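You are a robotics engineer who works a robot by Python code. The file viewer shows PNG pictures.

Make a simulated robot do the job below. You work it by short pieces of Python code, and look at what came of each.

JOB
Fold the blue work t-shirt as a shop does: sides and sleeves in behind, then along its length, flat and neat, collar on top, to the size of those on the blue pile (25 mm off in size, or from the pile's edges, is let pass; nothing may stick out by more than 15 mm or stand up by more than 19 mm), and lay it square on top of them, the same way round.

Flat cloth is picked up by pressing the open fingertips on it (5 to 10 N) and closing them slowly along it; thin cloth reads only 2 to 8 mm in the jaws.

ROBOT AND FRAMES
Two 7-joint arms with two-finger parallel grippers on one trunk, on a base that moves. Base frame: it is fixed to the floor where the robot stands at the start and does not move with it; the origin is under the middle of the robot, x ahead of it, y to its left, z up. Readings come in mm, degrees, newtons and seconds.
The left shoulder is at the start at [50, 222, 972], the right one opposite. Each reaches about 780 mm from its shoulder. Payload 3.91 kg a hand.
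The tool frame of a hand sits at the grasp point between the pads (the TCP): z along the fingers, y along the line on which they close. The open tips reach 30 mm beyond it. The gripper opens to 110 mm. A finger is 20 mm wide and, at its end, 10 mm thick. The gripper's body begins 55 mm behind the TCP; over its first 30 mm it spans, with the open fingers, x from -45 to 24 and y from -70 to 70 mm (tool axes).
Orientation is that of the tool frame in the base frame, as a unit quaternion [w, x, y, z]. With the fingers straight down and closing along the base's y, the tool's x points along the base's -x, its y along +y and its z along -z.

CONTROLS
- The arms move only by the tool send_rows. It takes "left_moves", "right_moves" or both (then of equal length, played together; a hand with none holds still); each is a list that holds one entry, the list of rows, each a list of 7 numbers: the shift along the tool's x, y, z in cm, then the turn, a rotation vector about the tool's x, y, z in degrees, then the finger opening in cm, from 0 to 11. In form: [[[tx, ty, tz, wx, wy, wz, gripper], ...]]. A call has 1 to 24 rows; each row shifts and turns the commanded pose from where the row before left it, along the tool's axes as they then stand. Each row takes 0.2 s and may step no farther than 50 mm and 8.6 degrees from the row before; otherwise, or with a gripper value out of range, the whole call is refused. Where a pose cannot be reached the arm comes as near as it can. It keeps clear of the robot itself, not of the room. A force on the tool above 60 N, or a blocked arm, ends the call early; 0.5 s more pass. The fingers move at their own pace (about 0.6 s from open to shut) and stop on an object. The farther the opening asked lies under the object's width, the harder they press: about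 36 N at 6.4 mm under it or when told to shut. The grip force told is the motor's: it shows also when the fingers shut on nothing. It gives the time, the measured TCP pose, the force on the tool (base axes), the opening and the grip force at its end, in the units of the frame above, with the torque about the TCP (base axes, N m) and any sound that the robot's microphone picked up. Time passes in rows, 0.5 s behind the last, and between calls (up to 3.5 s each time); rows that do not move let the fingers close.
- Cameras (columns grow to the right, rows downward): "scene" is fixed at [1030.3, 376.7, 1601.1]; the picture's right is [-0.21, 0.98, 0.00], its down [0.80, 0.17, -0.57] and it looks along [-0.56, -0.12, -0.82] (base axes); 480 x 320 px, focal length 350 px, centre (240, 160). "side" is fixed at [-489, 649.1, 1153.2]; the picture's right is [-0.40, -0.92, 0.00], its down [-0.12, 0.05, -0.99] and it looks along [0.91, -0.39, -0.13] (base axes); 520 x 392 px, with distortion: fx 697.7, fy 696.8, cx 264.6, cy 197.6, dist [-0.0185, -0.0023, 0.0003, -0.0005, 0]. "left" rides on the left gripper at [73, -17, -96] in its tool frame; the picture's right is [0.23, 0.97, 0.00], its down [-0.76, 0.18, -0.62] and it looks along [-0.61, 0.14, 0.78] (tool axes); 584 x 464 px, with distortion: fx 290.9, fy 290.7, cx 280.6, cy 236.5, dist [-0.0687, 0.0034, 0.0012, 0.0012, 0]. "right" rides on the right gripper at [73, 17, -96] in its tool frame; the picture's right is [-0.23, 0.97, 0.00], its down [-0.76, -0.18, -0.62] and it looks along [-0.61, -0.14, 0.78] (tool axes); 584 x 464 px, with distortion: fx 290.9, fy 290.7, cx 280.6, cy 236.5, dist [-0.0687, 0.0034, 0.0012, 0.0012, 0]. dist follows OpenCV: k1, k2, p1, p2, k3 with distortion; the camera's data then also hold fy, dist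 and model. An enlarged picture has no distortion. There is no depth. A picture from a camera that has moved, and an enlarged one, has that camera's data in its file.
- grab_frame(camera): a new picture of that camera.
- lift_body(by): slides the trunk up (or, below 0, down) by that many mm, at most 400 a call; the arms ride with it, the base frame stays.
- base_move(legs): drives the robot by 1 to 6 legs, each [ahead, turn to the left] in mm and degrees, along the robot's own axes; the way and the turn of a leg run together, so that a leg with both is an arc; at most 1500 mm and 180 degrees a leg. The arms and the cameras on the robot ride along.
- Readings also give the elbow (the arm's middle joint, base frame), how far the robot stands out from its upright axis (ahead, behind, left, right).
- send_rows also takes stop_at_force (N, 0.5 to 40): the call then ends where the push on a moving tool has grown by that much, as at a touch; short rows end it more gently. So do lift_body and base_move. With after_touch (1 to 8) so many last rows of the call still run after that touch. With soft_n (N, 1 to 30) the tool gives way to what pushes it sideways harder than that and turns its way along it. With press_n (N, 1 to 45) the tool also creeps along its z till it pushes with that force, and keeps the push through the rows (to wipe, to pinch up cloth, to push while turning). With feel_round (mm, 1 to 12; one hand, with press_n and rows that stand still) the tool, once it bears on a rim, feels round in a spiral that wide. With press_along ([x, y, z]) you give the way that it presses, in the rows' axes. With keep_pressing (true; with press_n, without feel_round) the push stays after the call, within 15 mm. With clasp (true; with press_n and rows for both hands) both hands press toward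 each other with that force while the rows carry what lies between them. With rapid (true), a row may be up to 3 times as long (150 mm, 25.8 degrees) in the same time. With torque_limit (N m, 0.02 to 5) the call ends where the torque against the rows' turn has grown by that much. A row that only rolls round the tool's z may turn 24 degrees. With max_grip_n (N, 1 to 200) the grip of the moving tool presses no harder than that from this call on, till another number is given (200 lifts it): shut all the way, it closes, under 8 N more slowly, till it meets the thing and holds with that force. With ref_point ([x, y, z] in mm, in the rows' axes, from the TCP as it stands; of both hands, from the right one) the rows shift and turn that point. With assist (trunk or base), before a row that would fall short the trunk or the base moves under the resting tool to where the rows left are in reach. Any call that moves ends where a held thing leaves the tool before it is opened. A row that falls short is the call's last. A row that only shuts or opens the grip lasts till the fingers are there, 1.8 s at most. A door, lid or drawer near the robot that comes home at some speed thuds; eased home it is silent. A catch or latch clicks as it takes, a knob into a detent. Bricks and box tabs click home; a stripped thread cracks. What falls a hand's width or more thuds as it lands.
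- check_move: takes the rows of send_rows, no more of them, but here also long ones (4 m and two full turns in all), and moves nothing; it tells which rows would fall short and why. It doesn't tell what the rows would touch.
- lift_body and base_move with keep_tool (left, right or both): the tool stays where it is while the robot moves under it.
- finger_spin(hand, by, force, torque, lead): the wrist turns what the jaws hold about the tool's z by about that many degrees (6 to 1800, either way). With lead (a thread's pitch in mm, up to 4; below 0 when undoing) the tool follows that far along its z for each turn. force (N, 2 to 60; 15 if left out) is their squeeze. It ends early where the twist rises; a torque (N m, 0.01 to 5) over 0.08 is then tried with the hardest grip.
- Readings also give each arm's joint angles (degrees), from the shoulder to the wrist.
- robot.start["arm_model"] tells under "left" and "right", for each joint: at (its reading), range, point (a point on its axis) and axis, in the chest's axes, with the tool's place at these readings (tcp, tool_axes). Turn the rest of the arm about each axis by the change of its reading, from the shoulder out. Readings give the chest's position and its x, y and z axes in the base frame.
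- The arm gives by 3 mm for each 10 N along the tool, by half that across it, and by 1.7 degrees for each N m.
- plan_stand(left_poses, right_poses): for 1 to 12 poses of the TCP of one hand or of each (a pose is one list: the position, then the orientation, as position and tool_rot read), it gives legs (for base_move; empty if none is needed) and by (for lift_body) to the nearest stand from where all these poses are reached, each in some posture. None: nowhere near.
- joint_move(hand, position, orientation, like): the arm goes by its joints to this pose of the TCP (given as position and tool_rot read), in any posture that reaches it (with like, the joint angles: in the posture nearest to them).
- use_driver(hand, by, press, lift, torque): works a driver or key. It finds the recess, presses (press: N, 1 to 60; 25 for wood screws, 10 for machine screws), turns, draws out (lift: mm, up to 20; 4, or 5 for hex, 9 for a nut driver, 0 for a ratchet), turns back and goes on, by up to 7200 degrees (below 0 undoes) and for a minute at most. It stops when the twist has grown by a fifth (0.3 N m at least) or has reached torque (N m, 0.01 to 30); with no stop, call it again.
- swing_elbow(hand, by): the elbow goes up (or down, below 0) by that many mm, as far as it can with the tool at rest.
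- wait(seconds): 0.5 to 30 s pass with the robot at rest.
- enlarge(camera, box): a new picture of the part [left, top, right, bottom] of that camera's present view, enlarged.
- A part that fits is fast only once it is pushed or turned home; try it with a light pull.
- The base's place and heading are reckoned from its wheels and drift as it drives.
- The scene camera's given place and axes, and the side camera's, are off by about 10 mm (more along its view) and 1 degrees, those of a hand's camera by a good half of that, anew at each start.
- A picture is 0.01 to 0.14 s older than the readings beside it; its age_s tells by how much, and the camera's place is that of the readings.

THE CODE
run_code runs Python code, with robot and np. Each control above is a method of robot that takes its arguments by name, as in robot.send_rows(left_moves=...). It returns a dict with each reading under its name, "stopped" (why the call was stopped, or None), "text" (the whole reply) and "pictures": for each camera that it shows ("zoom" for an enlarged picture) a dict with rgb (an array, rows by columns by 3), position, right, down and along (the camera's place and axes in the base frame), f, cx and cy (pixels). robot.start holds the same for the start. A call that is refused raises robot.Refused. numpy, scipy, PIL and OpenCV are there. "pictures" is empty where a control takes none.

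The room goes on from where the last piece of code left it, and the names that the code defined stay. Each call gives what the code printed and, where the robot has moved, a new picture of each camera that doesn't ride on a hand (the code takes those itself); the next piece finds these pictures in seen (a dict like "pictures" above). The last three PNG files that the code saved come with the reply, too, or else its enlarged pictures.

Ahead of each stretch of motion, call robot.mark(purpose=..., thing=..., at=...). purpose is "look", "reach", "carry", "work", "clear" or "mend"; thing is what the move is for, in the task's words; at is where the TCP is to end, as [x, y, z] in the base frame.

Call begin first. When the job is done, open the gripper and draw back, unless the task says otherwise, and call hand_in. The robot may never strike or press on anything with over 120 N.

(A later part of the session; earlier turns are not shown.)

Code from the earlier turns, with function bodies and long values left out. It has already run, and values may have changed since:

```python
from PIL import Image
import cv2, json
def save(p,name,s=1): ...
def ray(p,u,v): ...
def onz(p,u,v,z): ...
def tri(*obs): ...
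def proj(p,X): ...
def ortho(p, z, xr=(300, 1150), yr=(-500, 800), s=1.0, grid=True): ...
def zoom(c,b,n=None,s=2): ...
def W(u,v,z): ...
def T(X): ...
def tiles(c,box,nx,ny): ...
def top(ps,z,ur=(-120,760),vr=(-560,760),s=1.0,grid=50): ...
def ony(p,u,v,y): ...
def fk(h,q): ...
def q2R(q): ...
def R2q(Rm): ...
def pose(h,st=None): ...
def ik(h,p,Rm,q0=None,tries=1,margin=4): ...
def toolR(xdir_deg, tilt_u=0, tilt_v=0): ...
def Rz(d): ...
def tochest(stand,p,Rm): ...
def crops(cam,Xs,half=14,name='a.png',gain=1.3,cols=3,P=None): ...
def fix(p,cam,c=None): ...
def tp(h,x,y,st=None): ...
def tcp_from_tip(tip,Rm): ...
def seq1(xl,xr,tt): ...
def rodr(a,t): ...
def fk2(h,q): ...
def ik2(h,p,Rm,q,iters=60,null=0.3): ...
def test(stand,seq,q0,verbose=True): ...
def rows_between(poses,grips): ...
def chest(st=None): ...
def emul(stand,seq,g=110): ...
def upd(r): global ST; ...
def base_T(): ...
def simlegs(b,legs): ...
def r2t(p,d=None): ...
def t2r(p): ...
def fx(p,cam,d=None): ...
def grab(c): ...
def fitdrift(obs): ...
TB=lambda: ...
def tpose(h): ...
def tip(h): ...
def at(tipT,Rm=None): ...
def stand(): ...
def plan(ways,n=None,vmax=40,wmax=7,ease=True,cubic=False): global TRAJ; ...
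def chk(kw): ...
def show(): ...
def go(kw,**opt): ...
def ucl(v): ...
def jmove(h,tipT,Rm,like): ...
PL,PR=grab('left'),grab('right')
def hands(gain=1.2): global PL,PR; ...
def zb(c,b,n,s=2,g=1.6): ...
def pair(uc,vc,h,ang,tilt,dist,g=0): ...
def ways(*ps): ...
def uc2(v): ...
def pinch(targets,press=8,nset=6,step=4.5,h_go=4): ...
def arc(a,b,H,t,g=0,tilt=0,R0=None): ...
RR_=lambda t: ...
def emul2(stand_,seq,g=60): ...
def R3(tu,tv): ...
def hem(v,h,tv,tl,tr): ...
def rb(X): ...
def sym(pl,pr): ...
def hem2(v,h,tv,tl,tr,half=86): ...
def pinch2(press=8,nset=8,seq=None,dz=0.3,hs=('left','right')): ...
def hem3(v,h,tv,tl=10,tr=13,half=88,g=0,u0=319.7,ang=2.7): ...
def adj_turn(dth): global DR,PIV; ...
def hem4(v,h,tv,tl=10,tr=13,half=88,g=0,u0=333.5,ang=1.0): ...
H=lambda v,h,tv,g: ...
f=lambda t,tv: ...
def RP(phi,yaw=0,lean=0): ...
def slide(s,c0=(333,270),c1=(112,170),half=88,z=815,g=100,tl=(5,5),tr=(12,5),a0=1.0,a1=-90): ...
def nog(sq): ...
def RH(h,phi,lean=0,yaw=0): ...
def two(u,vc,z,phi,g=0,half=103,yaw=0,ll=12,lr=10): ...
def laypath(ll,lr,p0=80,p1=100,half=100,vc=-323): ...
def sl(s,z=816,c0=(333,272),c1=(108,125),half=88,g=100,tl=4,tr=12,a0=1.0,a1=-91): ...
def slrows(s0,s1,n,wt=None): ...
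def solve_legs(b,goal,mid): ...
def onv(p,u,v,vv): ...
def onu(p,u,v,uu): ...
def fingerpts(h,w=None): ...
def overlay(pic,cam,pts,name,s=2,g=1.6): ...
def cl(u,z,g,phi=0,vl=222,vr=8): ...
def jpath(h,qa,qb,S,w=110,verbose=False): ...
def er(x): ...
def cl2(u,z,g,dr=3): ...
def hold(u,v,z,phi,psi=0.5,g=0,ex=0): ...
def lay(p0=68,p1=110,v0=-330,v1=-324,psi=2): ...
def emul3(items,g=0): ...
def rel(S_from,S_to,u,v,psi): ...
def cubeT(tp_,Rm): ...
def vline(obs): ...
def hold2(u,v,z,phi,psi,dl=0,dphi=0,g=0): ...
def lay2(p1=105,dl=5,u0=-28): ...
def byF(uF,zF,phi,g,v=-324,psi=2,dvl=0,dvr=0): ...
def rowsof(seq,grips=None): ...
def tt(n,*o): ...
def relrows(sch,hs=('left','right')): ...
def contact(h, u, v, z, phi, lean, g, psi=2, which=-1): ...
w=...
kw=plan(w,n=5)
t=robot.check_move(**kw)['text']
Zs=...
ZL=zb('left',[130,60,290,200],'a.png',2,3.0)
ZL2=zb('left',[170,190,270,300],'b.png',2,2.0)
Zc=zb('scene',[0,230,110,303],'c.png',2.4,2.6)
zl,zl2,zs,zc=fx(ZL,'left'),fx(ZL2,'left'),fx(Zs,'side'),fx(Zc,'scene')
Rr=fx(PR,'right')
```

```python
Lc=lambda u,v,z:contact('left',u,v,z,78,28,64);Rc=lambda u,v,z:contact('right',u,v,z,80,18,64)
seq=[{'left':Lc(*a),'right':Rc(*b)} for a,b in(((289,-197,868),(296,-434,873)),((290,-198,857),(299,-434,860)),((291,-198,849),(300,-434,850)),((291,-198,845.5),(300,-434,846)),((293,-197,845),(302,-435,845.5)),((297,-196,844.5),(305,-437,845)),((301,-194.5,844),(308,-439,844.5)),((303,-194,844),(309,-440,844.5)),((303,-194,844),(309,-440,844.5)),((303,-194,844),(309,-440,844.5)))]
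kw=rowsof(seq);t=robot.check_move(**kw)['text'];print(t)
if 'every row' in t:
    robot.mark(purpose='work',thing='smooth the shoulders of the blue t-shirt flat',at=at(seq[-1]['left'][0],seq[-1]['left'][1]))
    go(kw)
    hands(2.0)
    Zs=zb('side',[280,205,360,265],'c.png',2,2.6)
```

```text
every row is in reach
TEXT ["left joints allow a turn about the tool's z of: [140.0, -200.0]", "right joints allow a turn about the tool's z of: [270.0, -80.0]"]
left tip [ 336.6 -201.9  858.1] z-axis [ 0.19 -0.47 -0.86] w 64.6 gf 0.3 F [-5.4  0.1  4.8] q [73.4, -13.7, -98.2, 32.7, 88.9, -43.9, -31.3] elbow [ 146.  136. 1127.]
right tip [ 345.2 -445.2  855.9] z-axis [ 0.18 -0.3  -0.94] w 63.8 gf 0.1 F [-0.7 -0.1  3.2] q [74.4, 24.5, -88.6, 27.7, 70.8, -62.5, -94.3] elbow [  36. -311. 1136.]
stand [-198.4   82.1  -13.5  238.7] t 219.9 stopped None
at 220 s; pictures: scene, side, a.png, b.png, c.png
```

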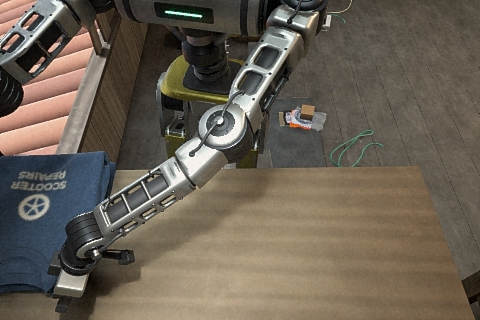

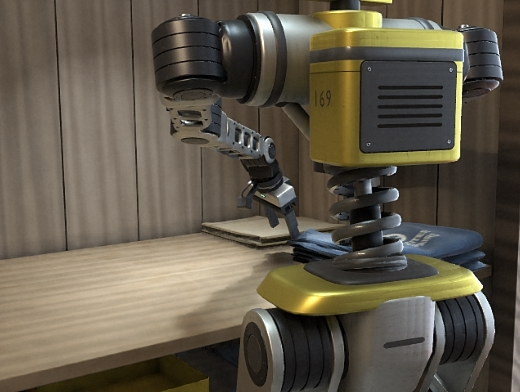

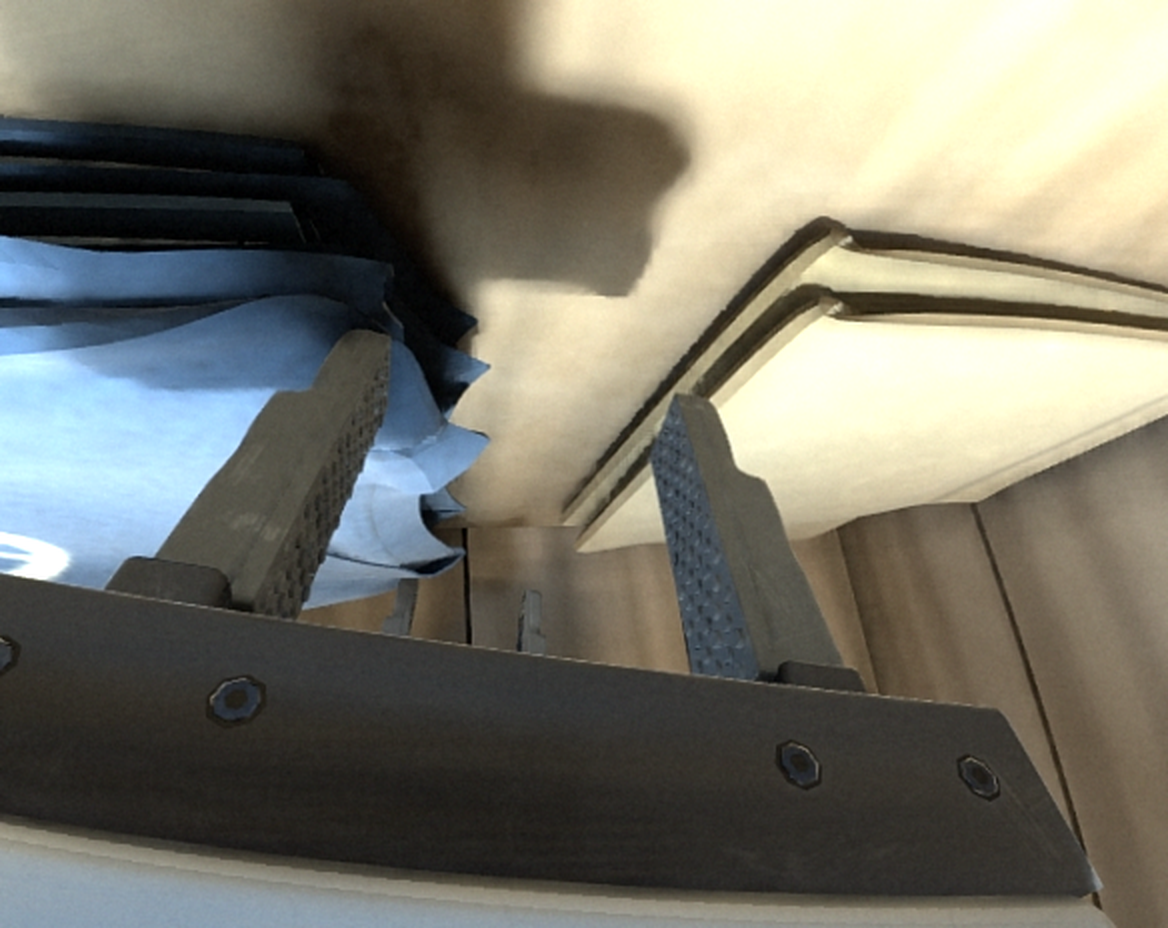

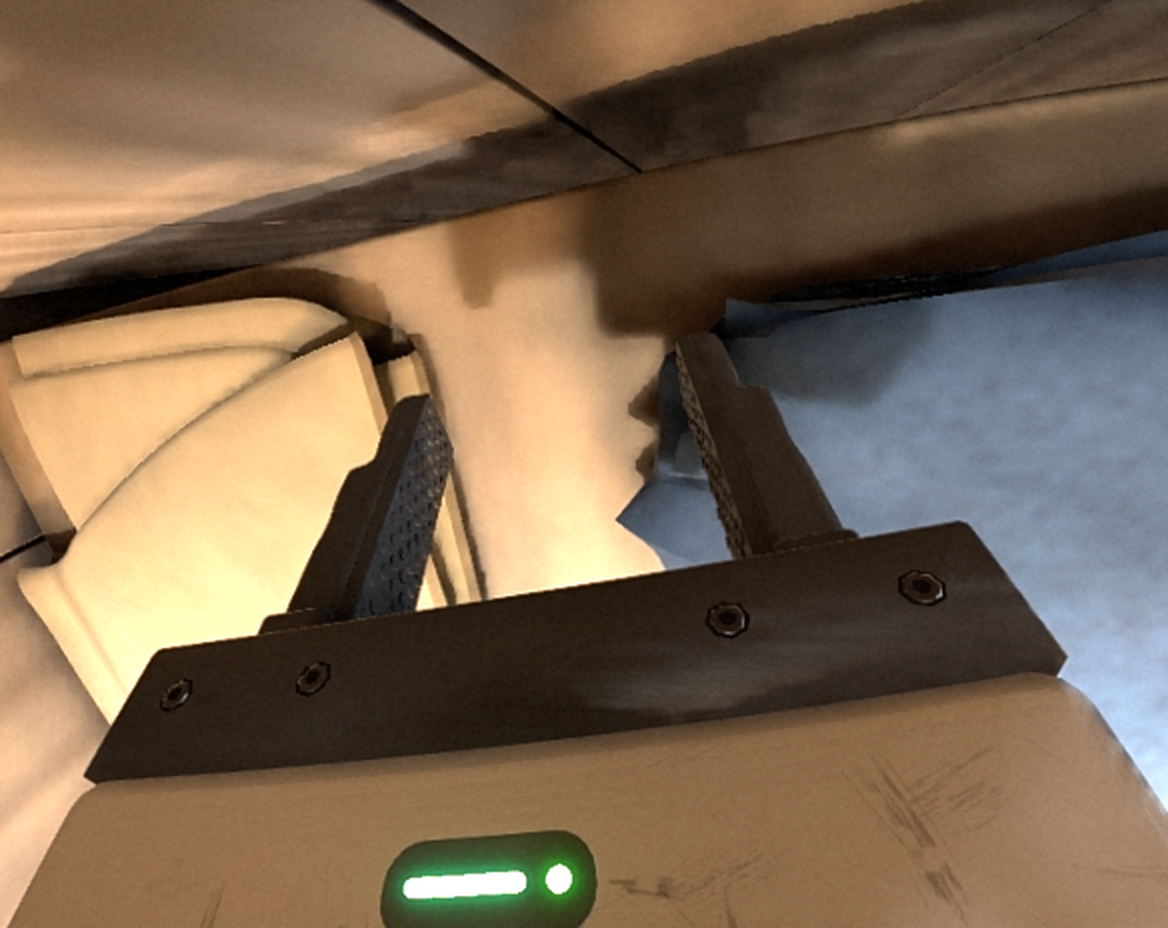

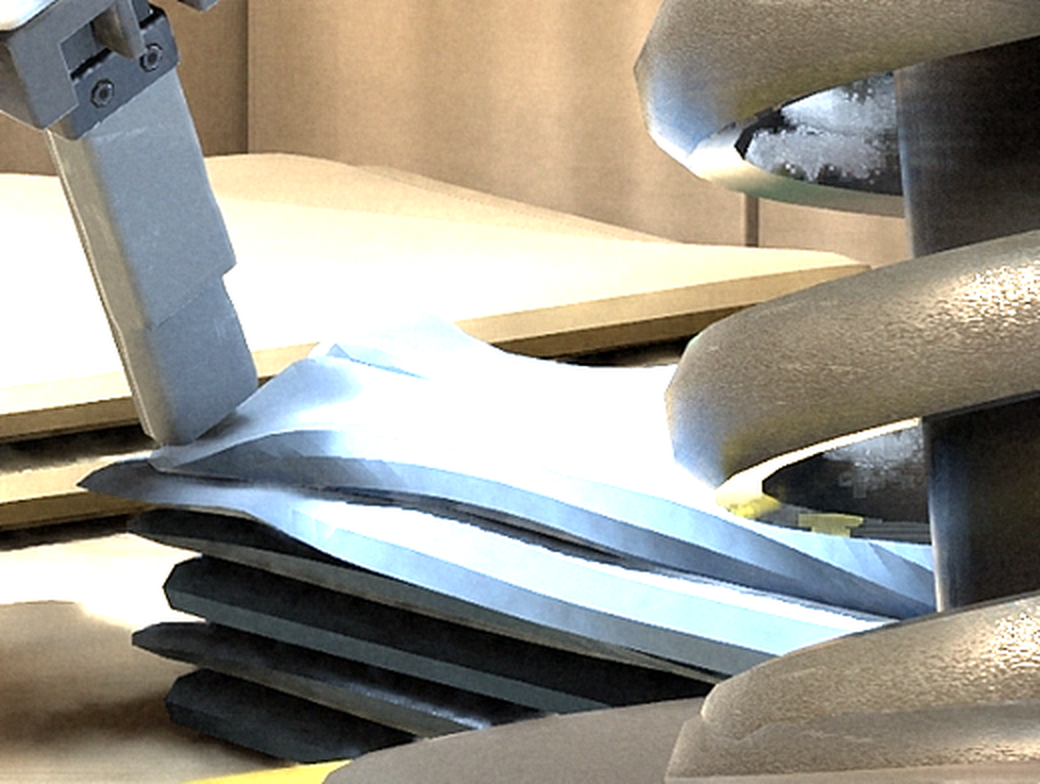

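```python
w={'left':[Lc(301,-195,868),contact('left',240,-190,925,85,22,90),contact('left',130,-185,945,90,14,100)],'right':[Rc(308,-438,870),contact('right',245,-432,925,85,18,90),contact('right',135,-428,945,90,18,100)]}
kw=plan(w,vmax=30,cubic=True);t=robot.check_move(**kw)['text'];print(t)
print([(int(cubeT(*x).min(0)[0]),int(cubeT(*x).min(0)[1])) for x in TRAJ['right']])
if 'every row' in t:
    robot.mark(purpose='reach',thing='fold end of the blue t-shirt, to press it flat',at=at((55,-195,870)))
    go(kw)
    hands(1.7)
    Za=zb('scene',[0,140,150,305],'c.png',2.6,2.4)
```

```text
left rows 9 max step 28 mm 3.5 deg
right rows 9 max step 28 mm 1.9 deg
every row is in reach
[(282, -502), (280, -502), (270, -499), (252, -496), (230, -493), (207, -492), (183, -491), (164, -490), (155, -490)]
TEXT ["left joints allow a turn about the tool's z of: [170.0, -170.0]", "right joints allow a turn about the tool's z of: [250.0, -100.0]"]
left tip [ 186.9 -190.8  944.2] z-axis [ 0.02 -0.24 -0.97] w 98.4 gf 0.1 F [ 0.6  0.5 -1.4] q [91.3, -11.3, -102.7, 66.4, 95.3, -65.0, 2.8] elbow [ 165.  144. 1212.]
right tip [ 189.8 -435.5  945.4] z-axis [ 0.01 -0.31 -0.95] w 99.8 gf 0.1 F [ 3.7 -1.   0.9] q [86.7, 59.1, -95.7, 87.9, 70.9, -85.8, -74.5] elbow [ -93. -424. 1198.]
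stand [-197.6   81.6  -13.5  238. ] t 222.4 stopped None
at 222 s; pictures: scene, side, a.png, b.png, c.png
```

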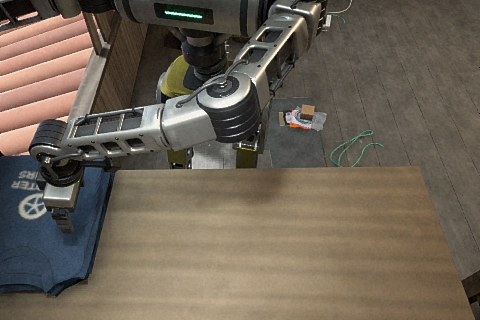

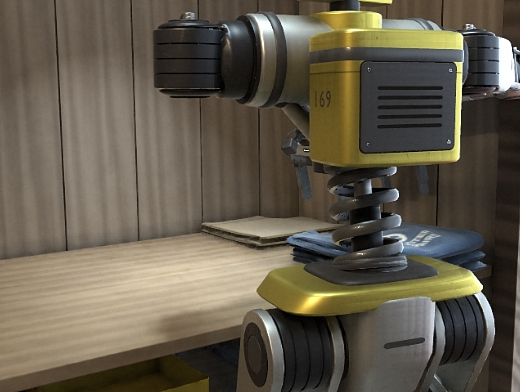

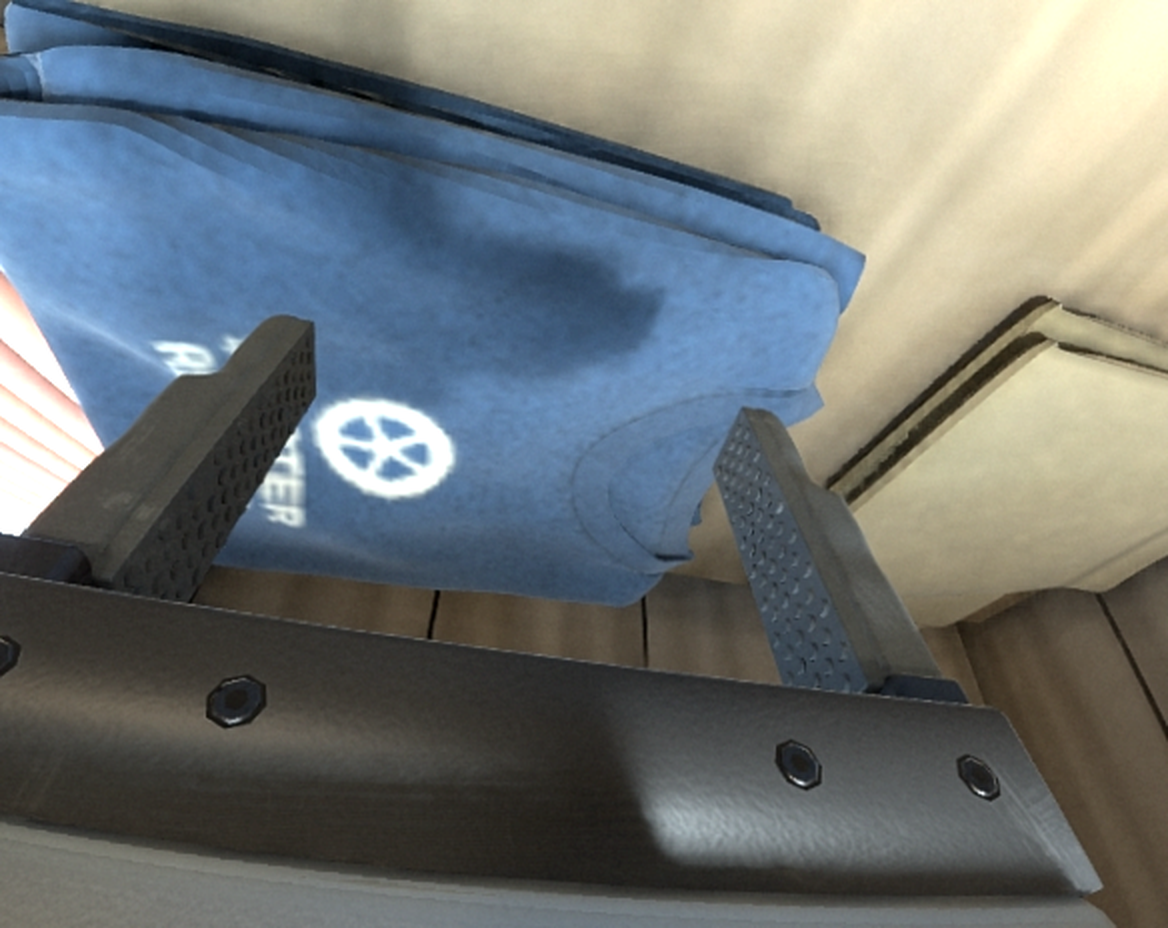

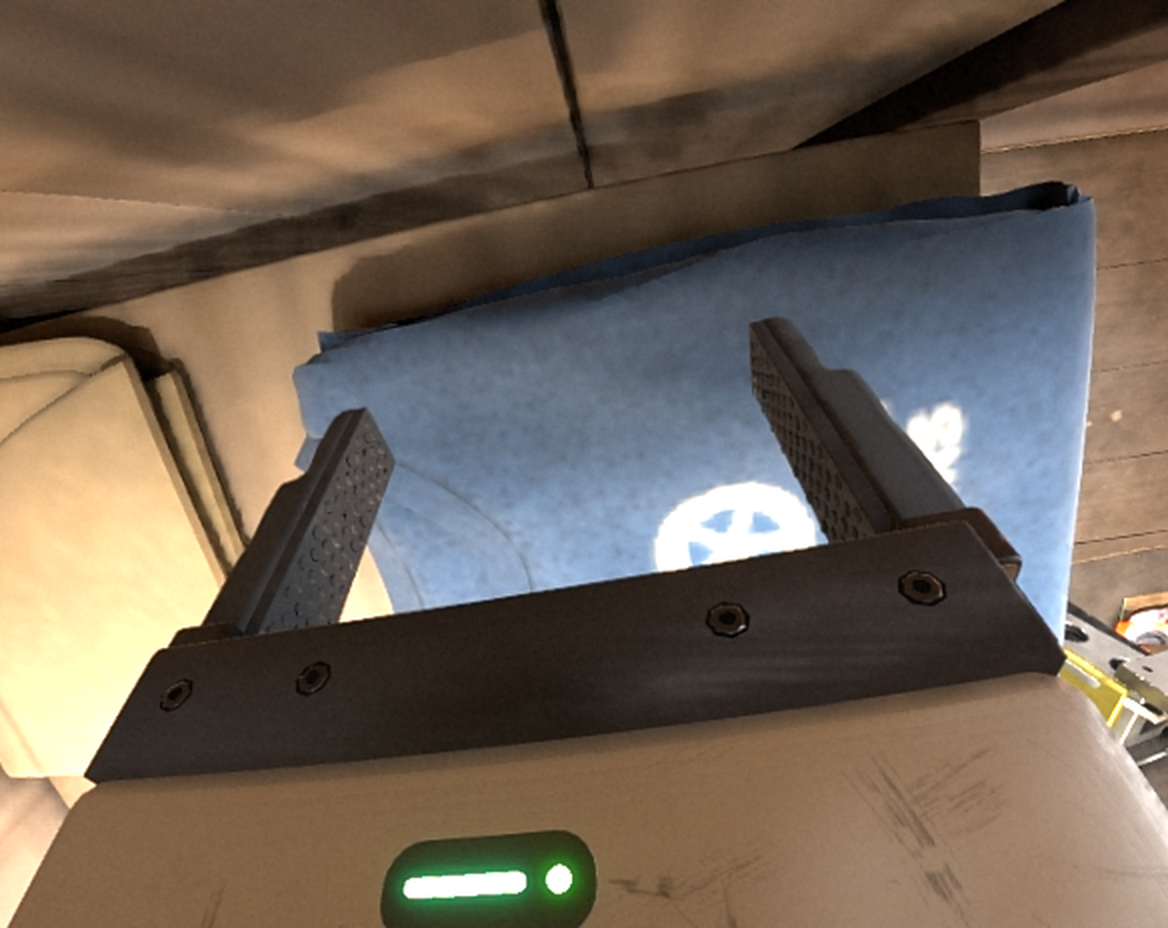

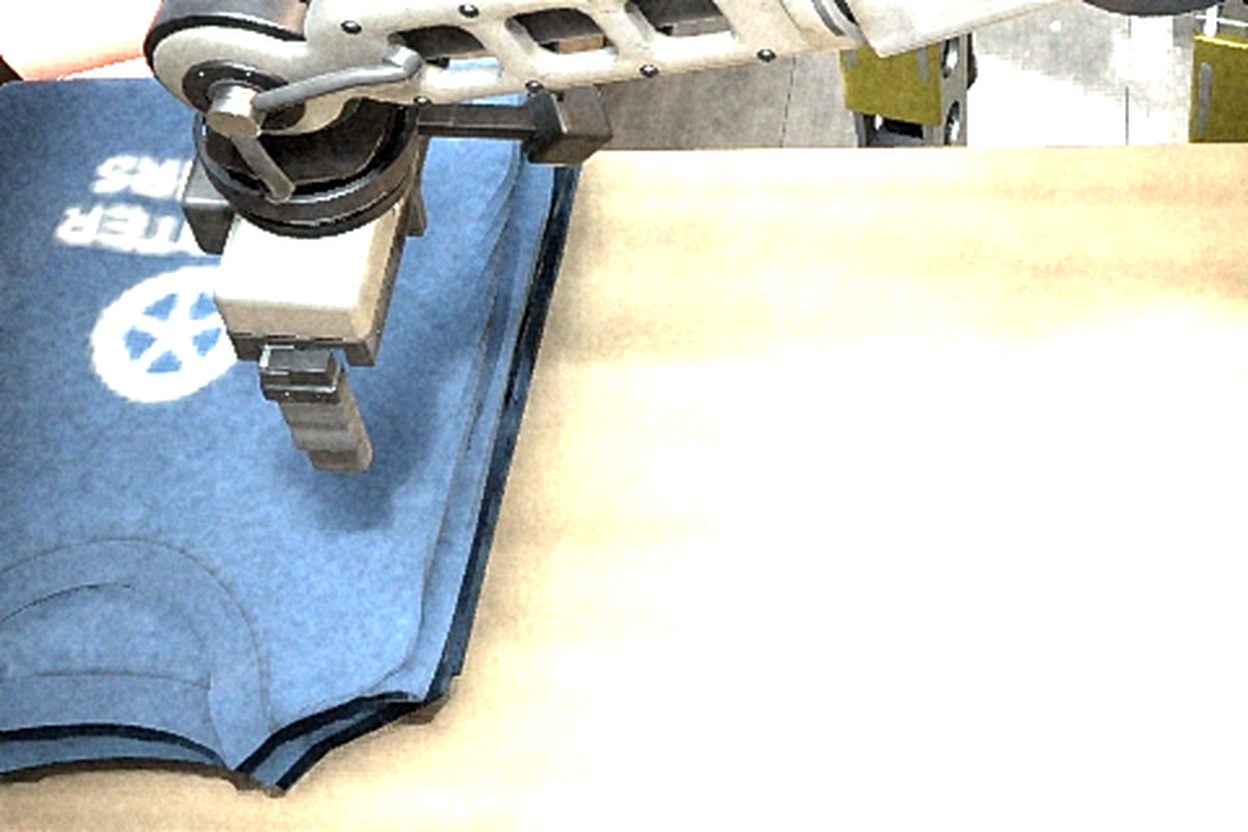

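```python
from scipy import ndimage as ndi
def views():
    V={}
    V['left']=[fx(p,'left') for p in tiles('left',[0,0,450,320],3,2)]
    V['right']=[fx(p,'right') for p in tiles('right',[130,80,584,340],3,2)]
    V['scene']=[fx(p,'scene') for p in tiles('scene',[0,140,125,300],2,2)]
    return V
def sweep(V,pairs,zs=np.arange(834,892,1.0),ur=(-40,350),vr=(-490,-160),win=9):
    C={p:[] for p in pairs}
    for z in zs:
        I={}
        for k in set(sum(map(list,pairs),[])):
            im=top(V[k],z,ur,vr,1.0,0).astype(np.float32)
            m=((im[...,2]>im[...,0]*1.18)&(im[...,2]>18)).astype(np.float32);m=cv2.erode(m,np.ones((3,3)))
            g=np.log(im[...,2]+im[...,1]+4)
            sm=lambda a,s:cv2.GaussianBlur(a,(0,0),s)
            hp=(sm(g*m,1.0)/(sm(m,1.0)+1e-3)-sm(g*m,3.5)/(sm(m,3.5)+1e-3))*m
            hp=hp/np.sqrt(sm(hp*hp,4)+1e-5);I[k]=(np.clip(hp,-2.5,2.5),m)
        for a,b in pairs:
            m=I[a][1]*I[b][1];A,B=I[a][0]*m,I[b][0]*m;sm=lambda x:cv2.GaussianBlur(x,(0,0),win)
            C[(a,b)].append(sm(A*B)/np.sqrt(sm(A*A)*sm(B*B)+1e-3)*(sm(m)>0.35))
    return {p:np.array(c) for p,c in C.items()},zs
V1=views()
C,zs=sweep(V1,[('left','right'),('left','scene'),('right','scene')])
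def hmap(C,zs,thr=0.3,ur=(-40,350),vr=(-490,-160),name='a.png'):
    out=[];H={}
    for p,c in C.items():
        h=zs[c.argmax(0)];q=c.max(0);h=np.where(q>thr,h,np.nan);H[p]=h
        im=cv2.applyColorMap(np.clip((np.nan_to_num(h,nan=840)-840)/40*255,0,255).astype(np.uint8),cv2.COLORMAP_JET)[...,::-1].copy();im[np.isnan(h)]=0;out.append(im)
    Image.fromarray(np.hstack(out)).resize((int(330*len(out)*1.3),int(390*1.3))).save(name)
    Hm=np.nanmedian(np.array(list(H.values())),0)
    print('u\\v  '+' '.join('%4d'%v for v in range(-190,-470,-20)))
    for u in range(320,-20,-20): print('%4d '%u+' '.join('%4.0f'%Hm[ur[1]-u,vr[1]-v] if np.isfinite(Hm[ur[1]-u,vr[1]-v]) else '   .' for v in range(-190,-470,-20)))
    print('median',np.nanmedian(Hm),'pcts',np.nanpercentile(Hm,[10,25,75,90,99]));return H
import warnings;warnings.simplefilter('ignore')
H=hmap(C,zs)
Zs=zb('side',[400,200,520,290],'b.png',2,2.2)
Zs2=zb('side',[280,205,360,265],'c.png',2,2.2)
```

```text
u\v  -190 -210 -230 -250 -270 -290 -310 -330 -350 -370 -390 -410 -430 -450
 320    .    .    .  850    .    .    .    .    .    .    .    .  836    .
 300  851  852  852  851    .  843  843  844  845    .    .    .    .    .
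 280  852  852  851  848  845  843  843  846  848  846  854  855    .  863
 260  853  853  851  850  846  844  844  844  850  842  855    .    .  864
 240  854  853  852  851  847  845  844  847  848  852  855  855    .    .
 220  855  853  851  851  848  846  845  849  851  854  853  884    .    .
 200  855  853  852  851  848  847  848  851  852  855  856    .    .    .
 180  855  854  852    .  848  848  849  854  854  853  871    .  869  856
 160  857  855  853    .    .  850  850    .    .  871  864    .    .    .
 140  858  857  855    .    .    .    .    .    .  859  884  867    .    .
 120  858  858  857    .    .    .    .    .    .  858  880  882    .    .
 100  856  857  857    .    .    .    .    .    .    .  879  878    .  851
  80  857  853  855    .    .    .    .    .    .    .    .  872  856  836
  60  854  850  850    .    .    .    .    .    .    .  874  872    .    .
  40  867  840  857    .    .    .    .    .    .  868  871  872    .  854
  20    .    .    .    .    .    .  877    .    .  868  870  871  872  875
   0    .    .    .    .    .  859  859  866  866    .  870  871  872  870
median 854.0 pcts [844. 849. 859. 871. 886.]
at 222 s; pictures: a.png, b.png, c.png
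```

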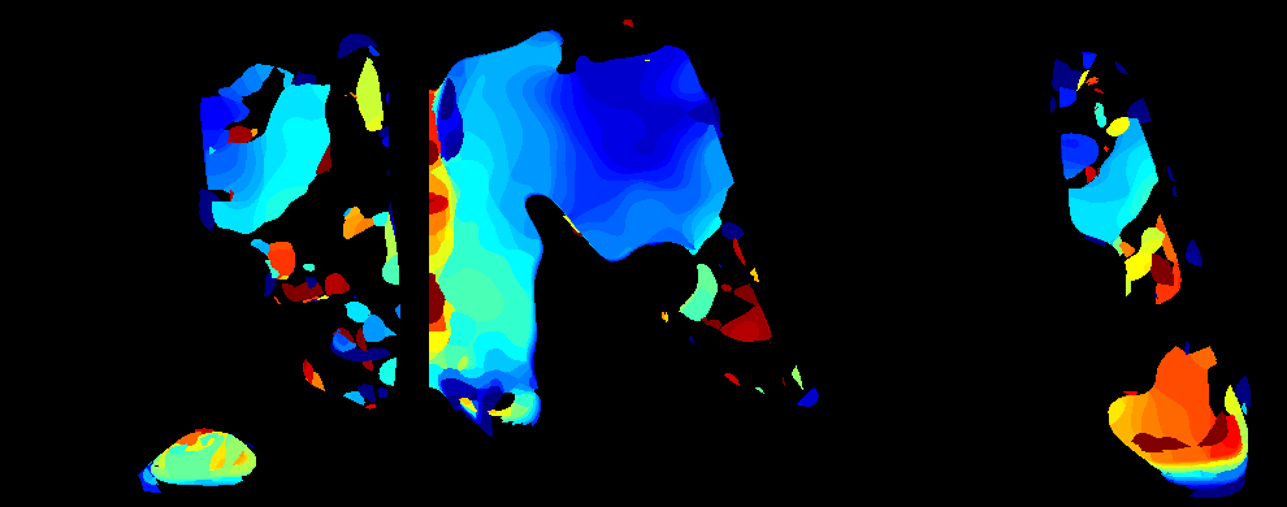

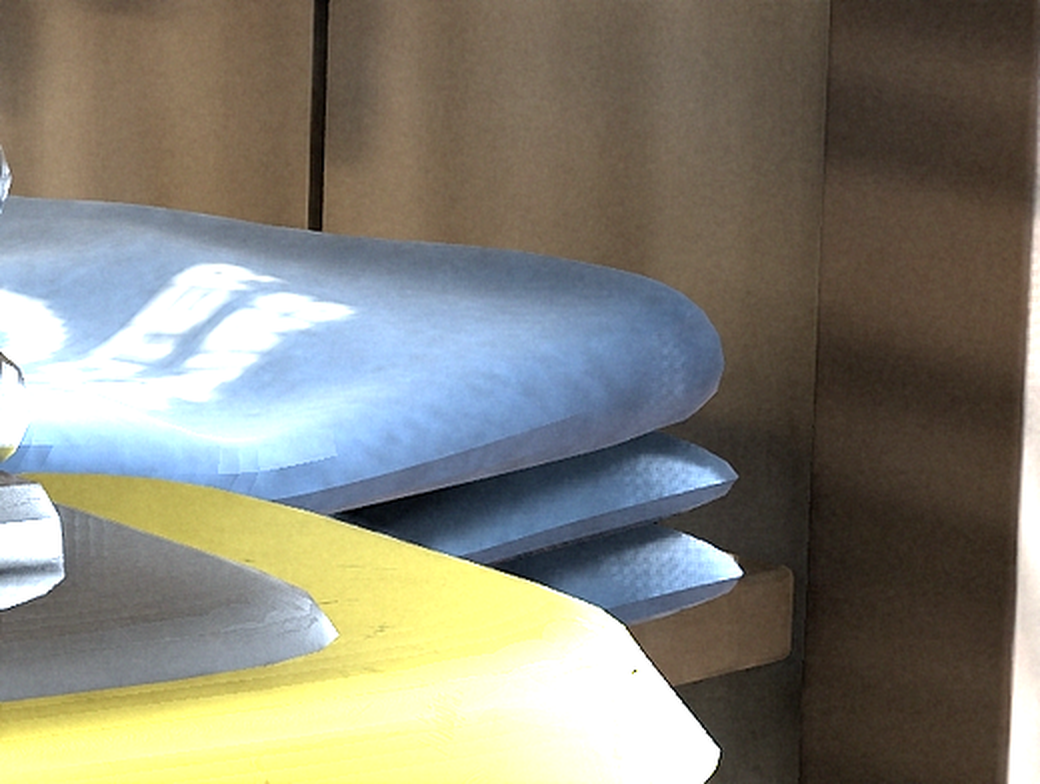

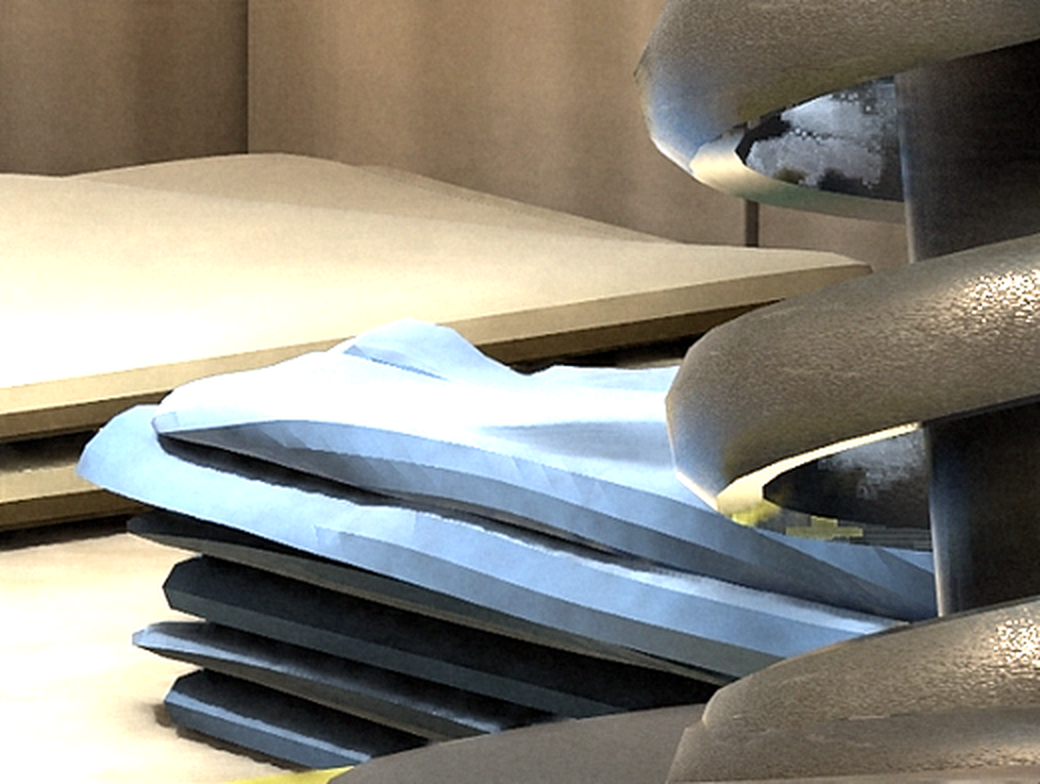

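```python
def flat(h,u,v,z,lean,g=100,psi=2,phi=90): return (np.array([u,v,z],float),RH(h,phi,lean,psi),g)
w={'left':[flat('left',90,-198,915,12),flat('left',54,-200,880,10),flat('left',53,-200,853,10)],'right':[flat('right',95,-440,917,18,psi=4),flat('right',59,-440,884,18,psi=5),flat('right',58,-440,855,18,psi=5)]}
kw=plan(w,n=11,cubic=False);t=robot.check_move(**kw)['text'];print(t)
print([(int(cubeT(*x).min(0)[0]),int(cubeT(*x).min(0)[1])) for x in TRAJ['right']])
if 'every row' in t:
    robot.mark(purpose='work',thing='press the fold of the blue t-shirt flat',at=at((53,-200,848)))
    go(kw)
    go({h+'_moves':[[[0,0,0.15,0,0,0,10]]+[[0,0,0,0,0,0,10]]*6] for h in('left','right')},press_n=8)
    hands(1.7)
    Zs=zb('side',[400,200,520,290],'c.png',2,2.2)
```

```text
left rows 11 max step 21 mm 0.8 deg
right rows 11 max step 20 mm 0.4 deg
every row is in reach
[(146, -491), (130, -493), (112, -494), (94, -495), (78, -496), (62, -496), (45, -496), (30, -496), (26, -496), (25, -496), (25, -496)]
TEXT ["left joints allow a turn about the tool's z of: [190.0, -150.0]", "right joints allow a turn about the tool's z of: [240.0, -100.0]"]
left tip [  52.1 -200.2  853.1] z-axis [ 0.01 -0.17 -0.98] w 98.4 gf 0.1 F [-1.   0.7  2.8] q [80.0, -21.5, -109.1, 73.7, 80.9, -63.7, 24.3] elbow [ 131.  101. 1157.]
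right tip [  58.  -439.4  855.2] z-axis [ 0.03 -0.31 -0.95] w 99.8 gf 0.0 F [ 0.5 -0.1  4.1] q [74.5, 79.4, -101.7, 110.0, 59.0, -71.6, -68.1] elbow [-199. -444. 1186.]
stand [-197.8   81.8  -13.5  237.8] t 225.1 stopped None
TEXT ["left joints allow a turn about the tool's z of: [190.0, -150.0]", "right joints allow a turn about the tool's z of: [240.0, -100.0]"]
left tip [  53.  -200.7  848.4] z-axis [ 0.01 -0.17 -0.99] w 98.4 gf 0.0 F [-0.5  1.9  5.7] q [79.4, -21.8, -109.5, 72.8, 80.6, -63.3, 23.9] elbow [ 129.  100. 1153.]
right tip [  57.9 -439.4  854. ] z-axis [ 0.03 -0.31 -0.95] w 99.8 gf 0.0 F [1.  0.9 5.6] q [74.3, 79.3, -101.7, 109.7, 59.0, -71.4, -68.1] elbow [-199. -443. 1186.]
stand [-198.    82.1  -13.5  237.7] t 226.8 stopped None
at 227 s; pictures: scene, side, a.png, b.png, c.png
```

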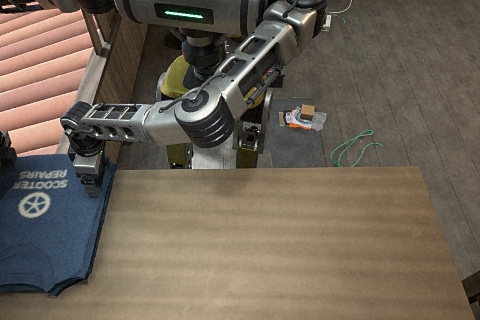

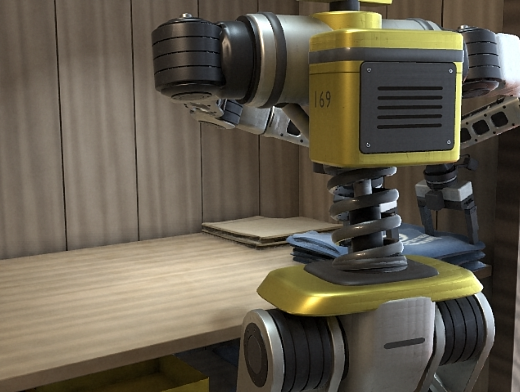

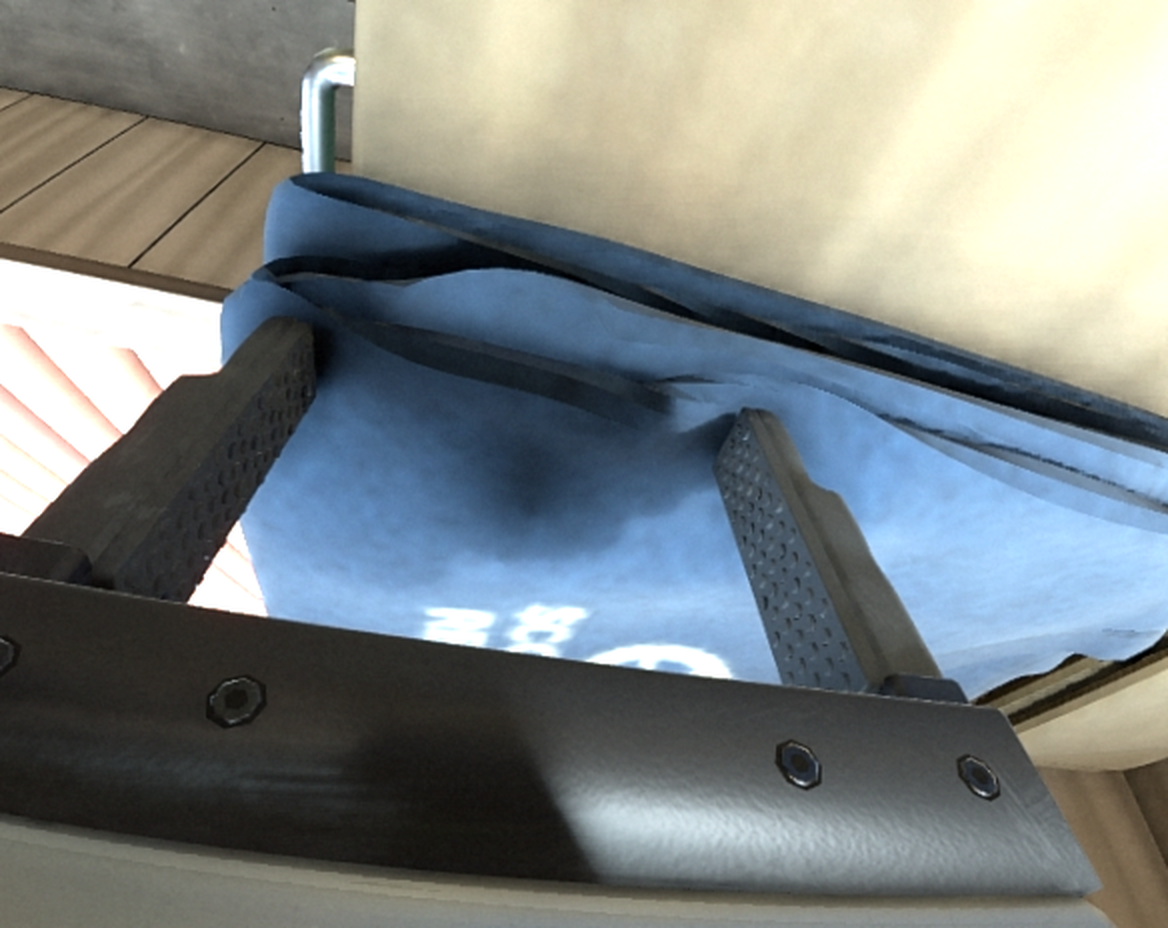

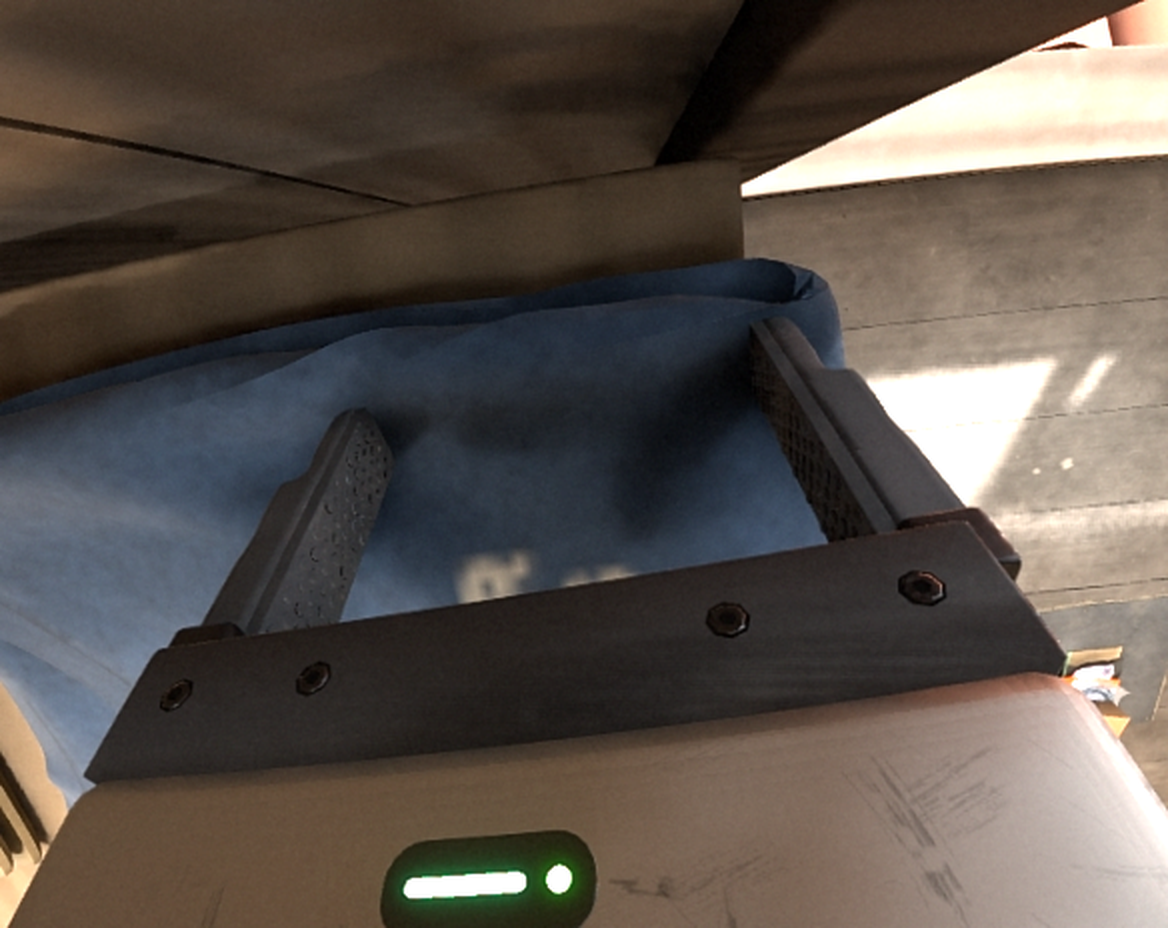

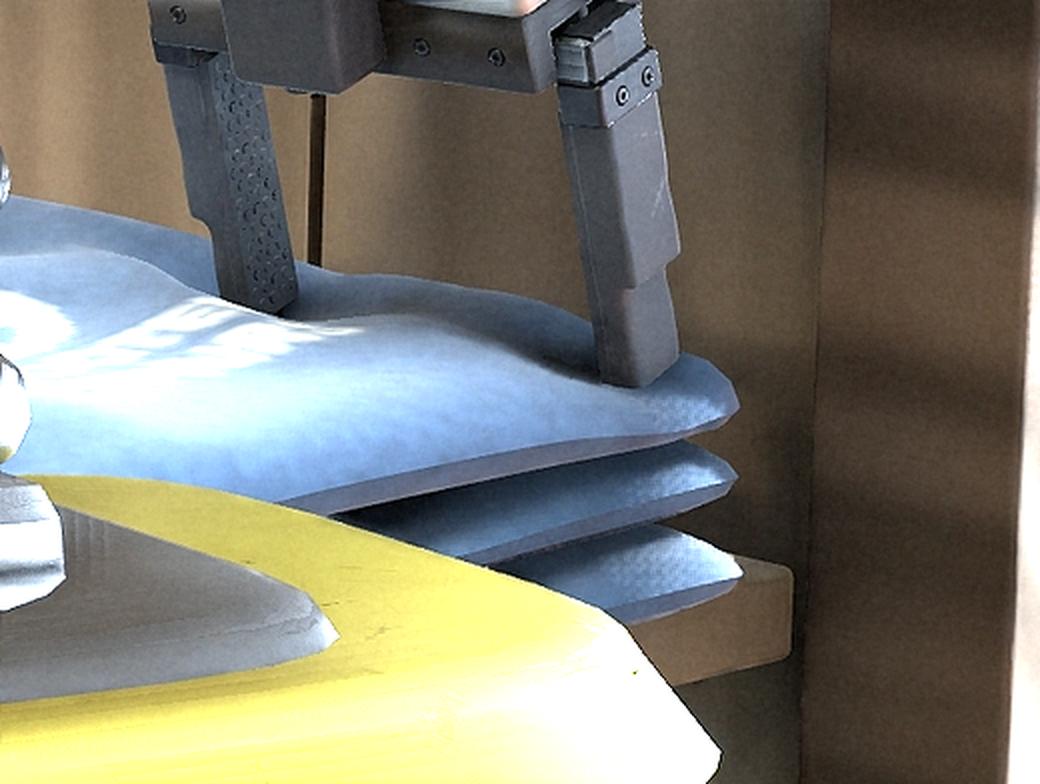

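```python
w={'left':[flat('left',53,-200,875,11),flat('left',56,-205,915,17)],'right':[flat('right',58,-439,880,18,psi=5),flat('right',60,-420,917,18,psi=4)]}
kw=plan(w,n=5);t=robot.check_move(**kw)['text'];print(t)
if 'every row' in t:
    go(kw)
    hands(1.7)
    Zs=zb('side',[400,200,520,290],'c.png',2,2.2)
```

```text
left rows 5 max step 19 mm 2.6 deg
right rows 5 max step 19 mm 0.4 deg
every row is in reach
TEXT ["left joints allow a turn about the tool's z of: [200.0, -160.0]", "right joints allow a turn about the tool's z of: [240.0, -100.0]"]
left tip [  56.1 -204.9  912.8] z-axis [ 0.01 -0.29 -0.96] w 98.4 gf 0.1 F [-2.2 -0.8 -2.3] q [85.4, -15.7, -102.6, 84.3, 78.5, -63.1, 29.1] elbow [ 152.  124. 1183.]
right tip [  60.7 -421.1  916.3] z-axis [ 0.02 -0.31 -0.95] w 99.8 gf 0.1 F [ 3.1 -0.5  0.3] q [79.6, 81.7, -95.8, 116.9, 64.1, -82.6, -68.0] elbow [-209. -444. 1196.]
stand [-197.6   81.6  -13.5  237.7] t 228.1 stopped None
at 228 s; pictures: scene, side, a.png, b.png, c.png
```

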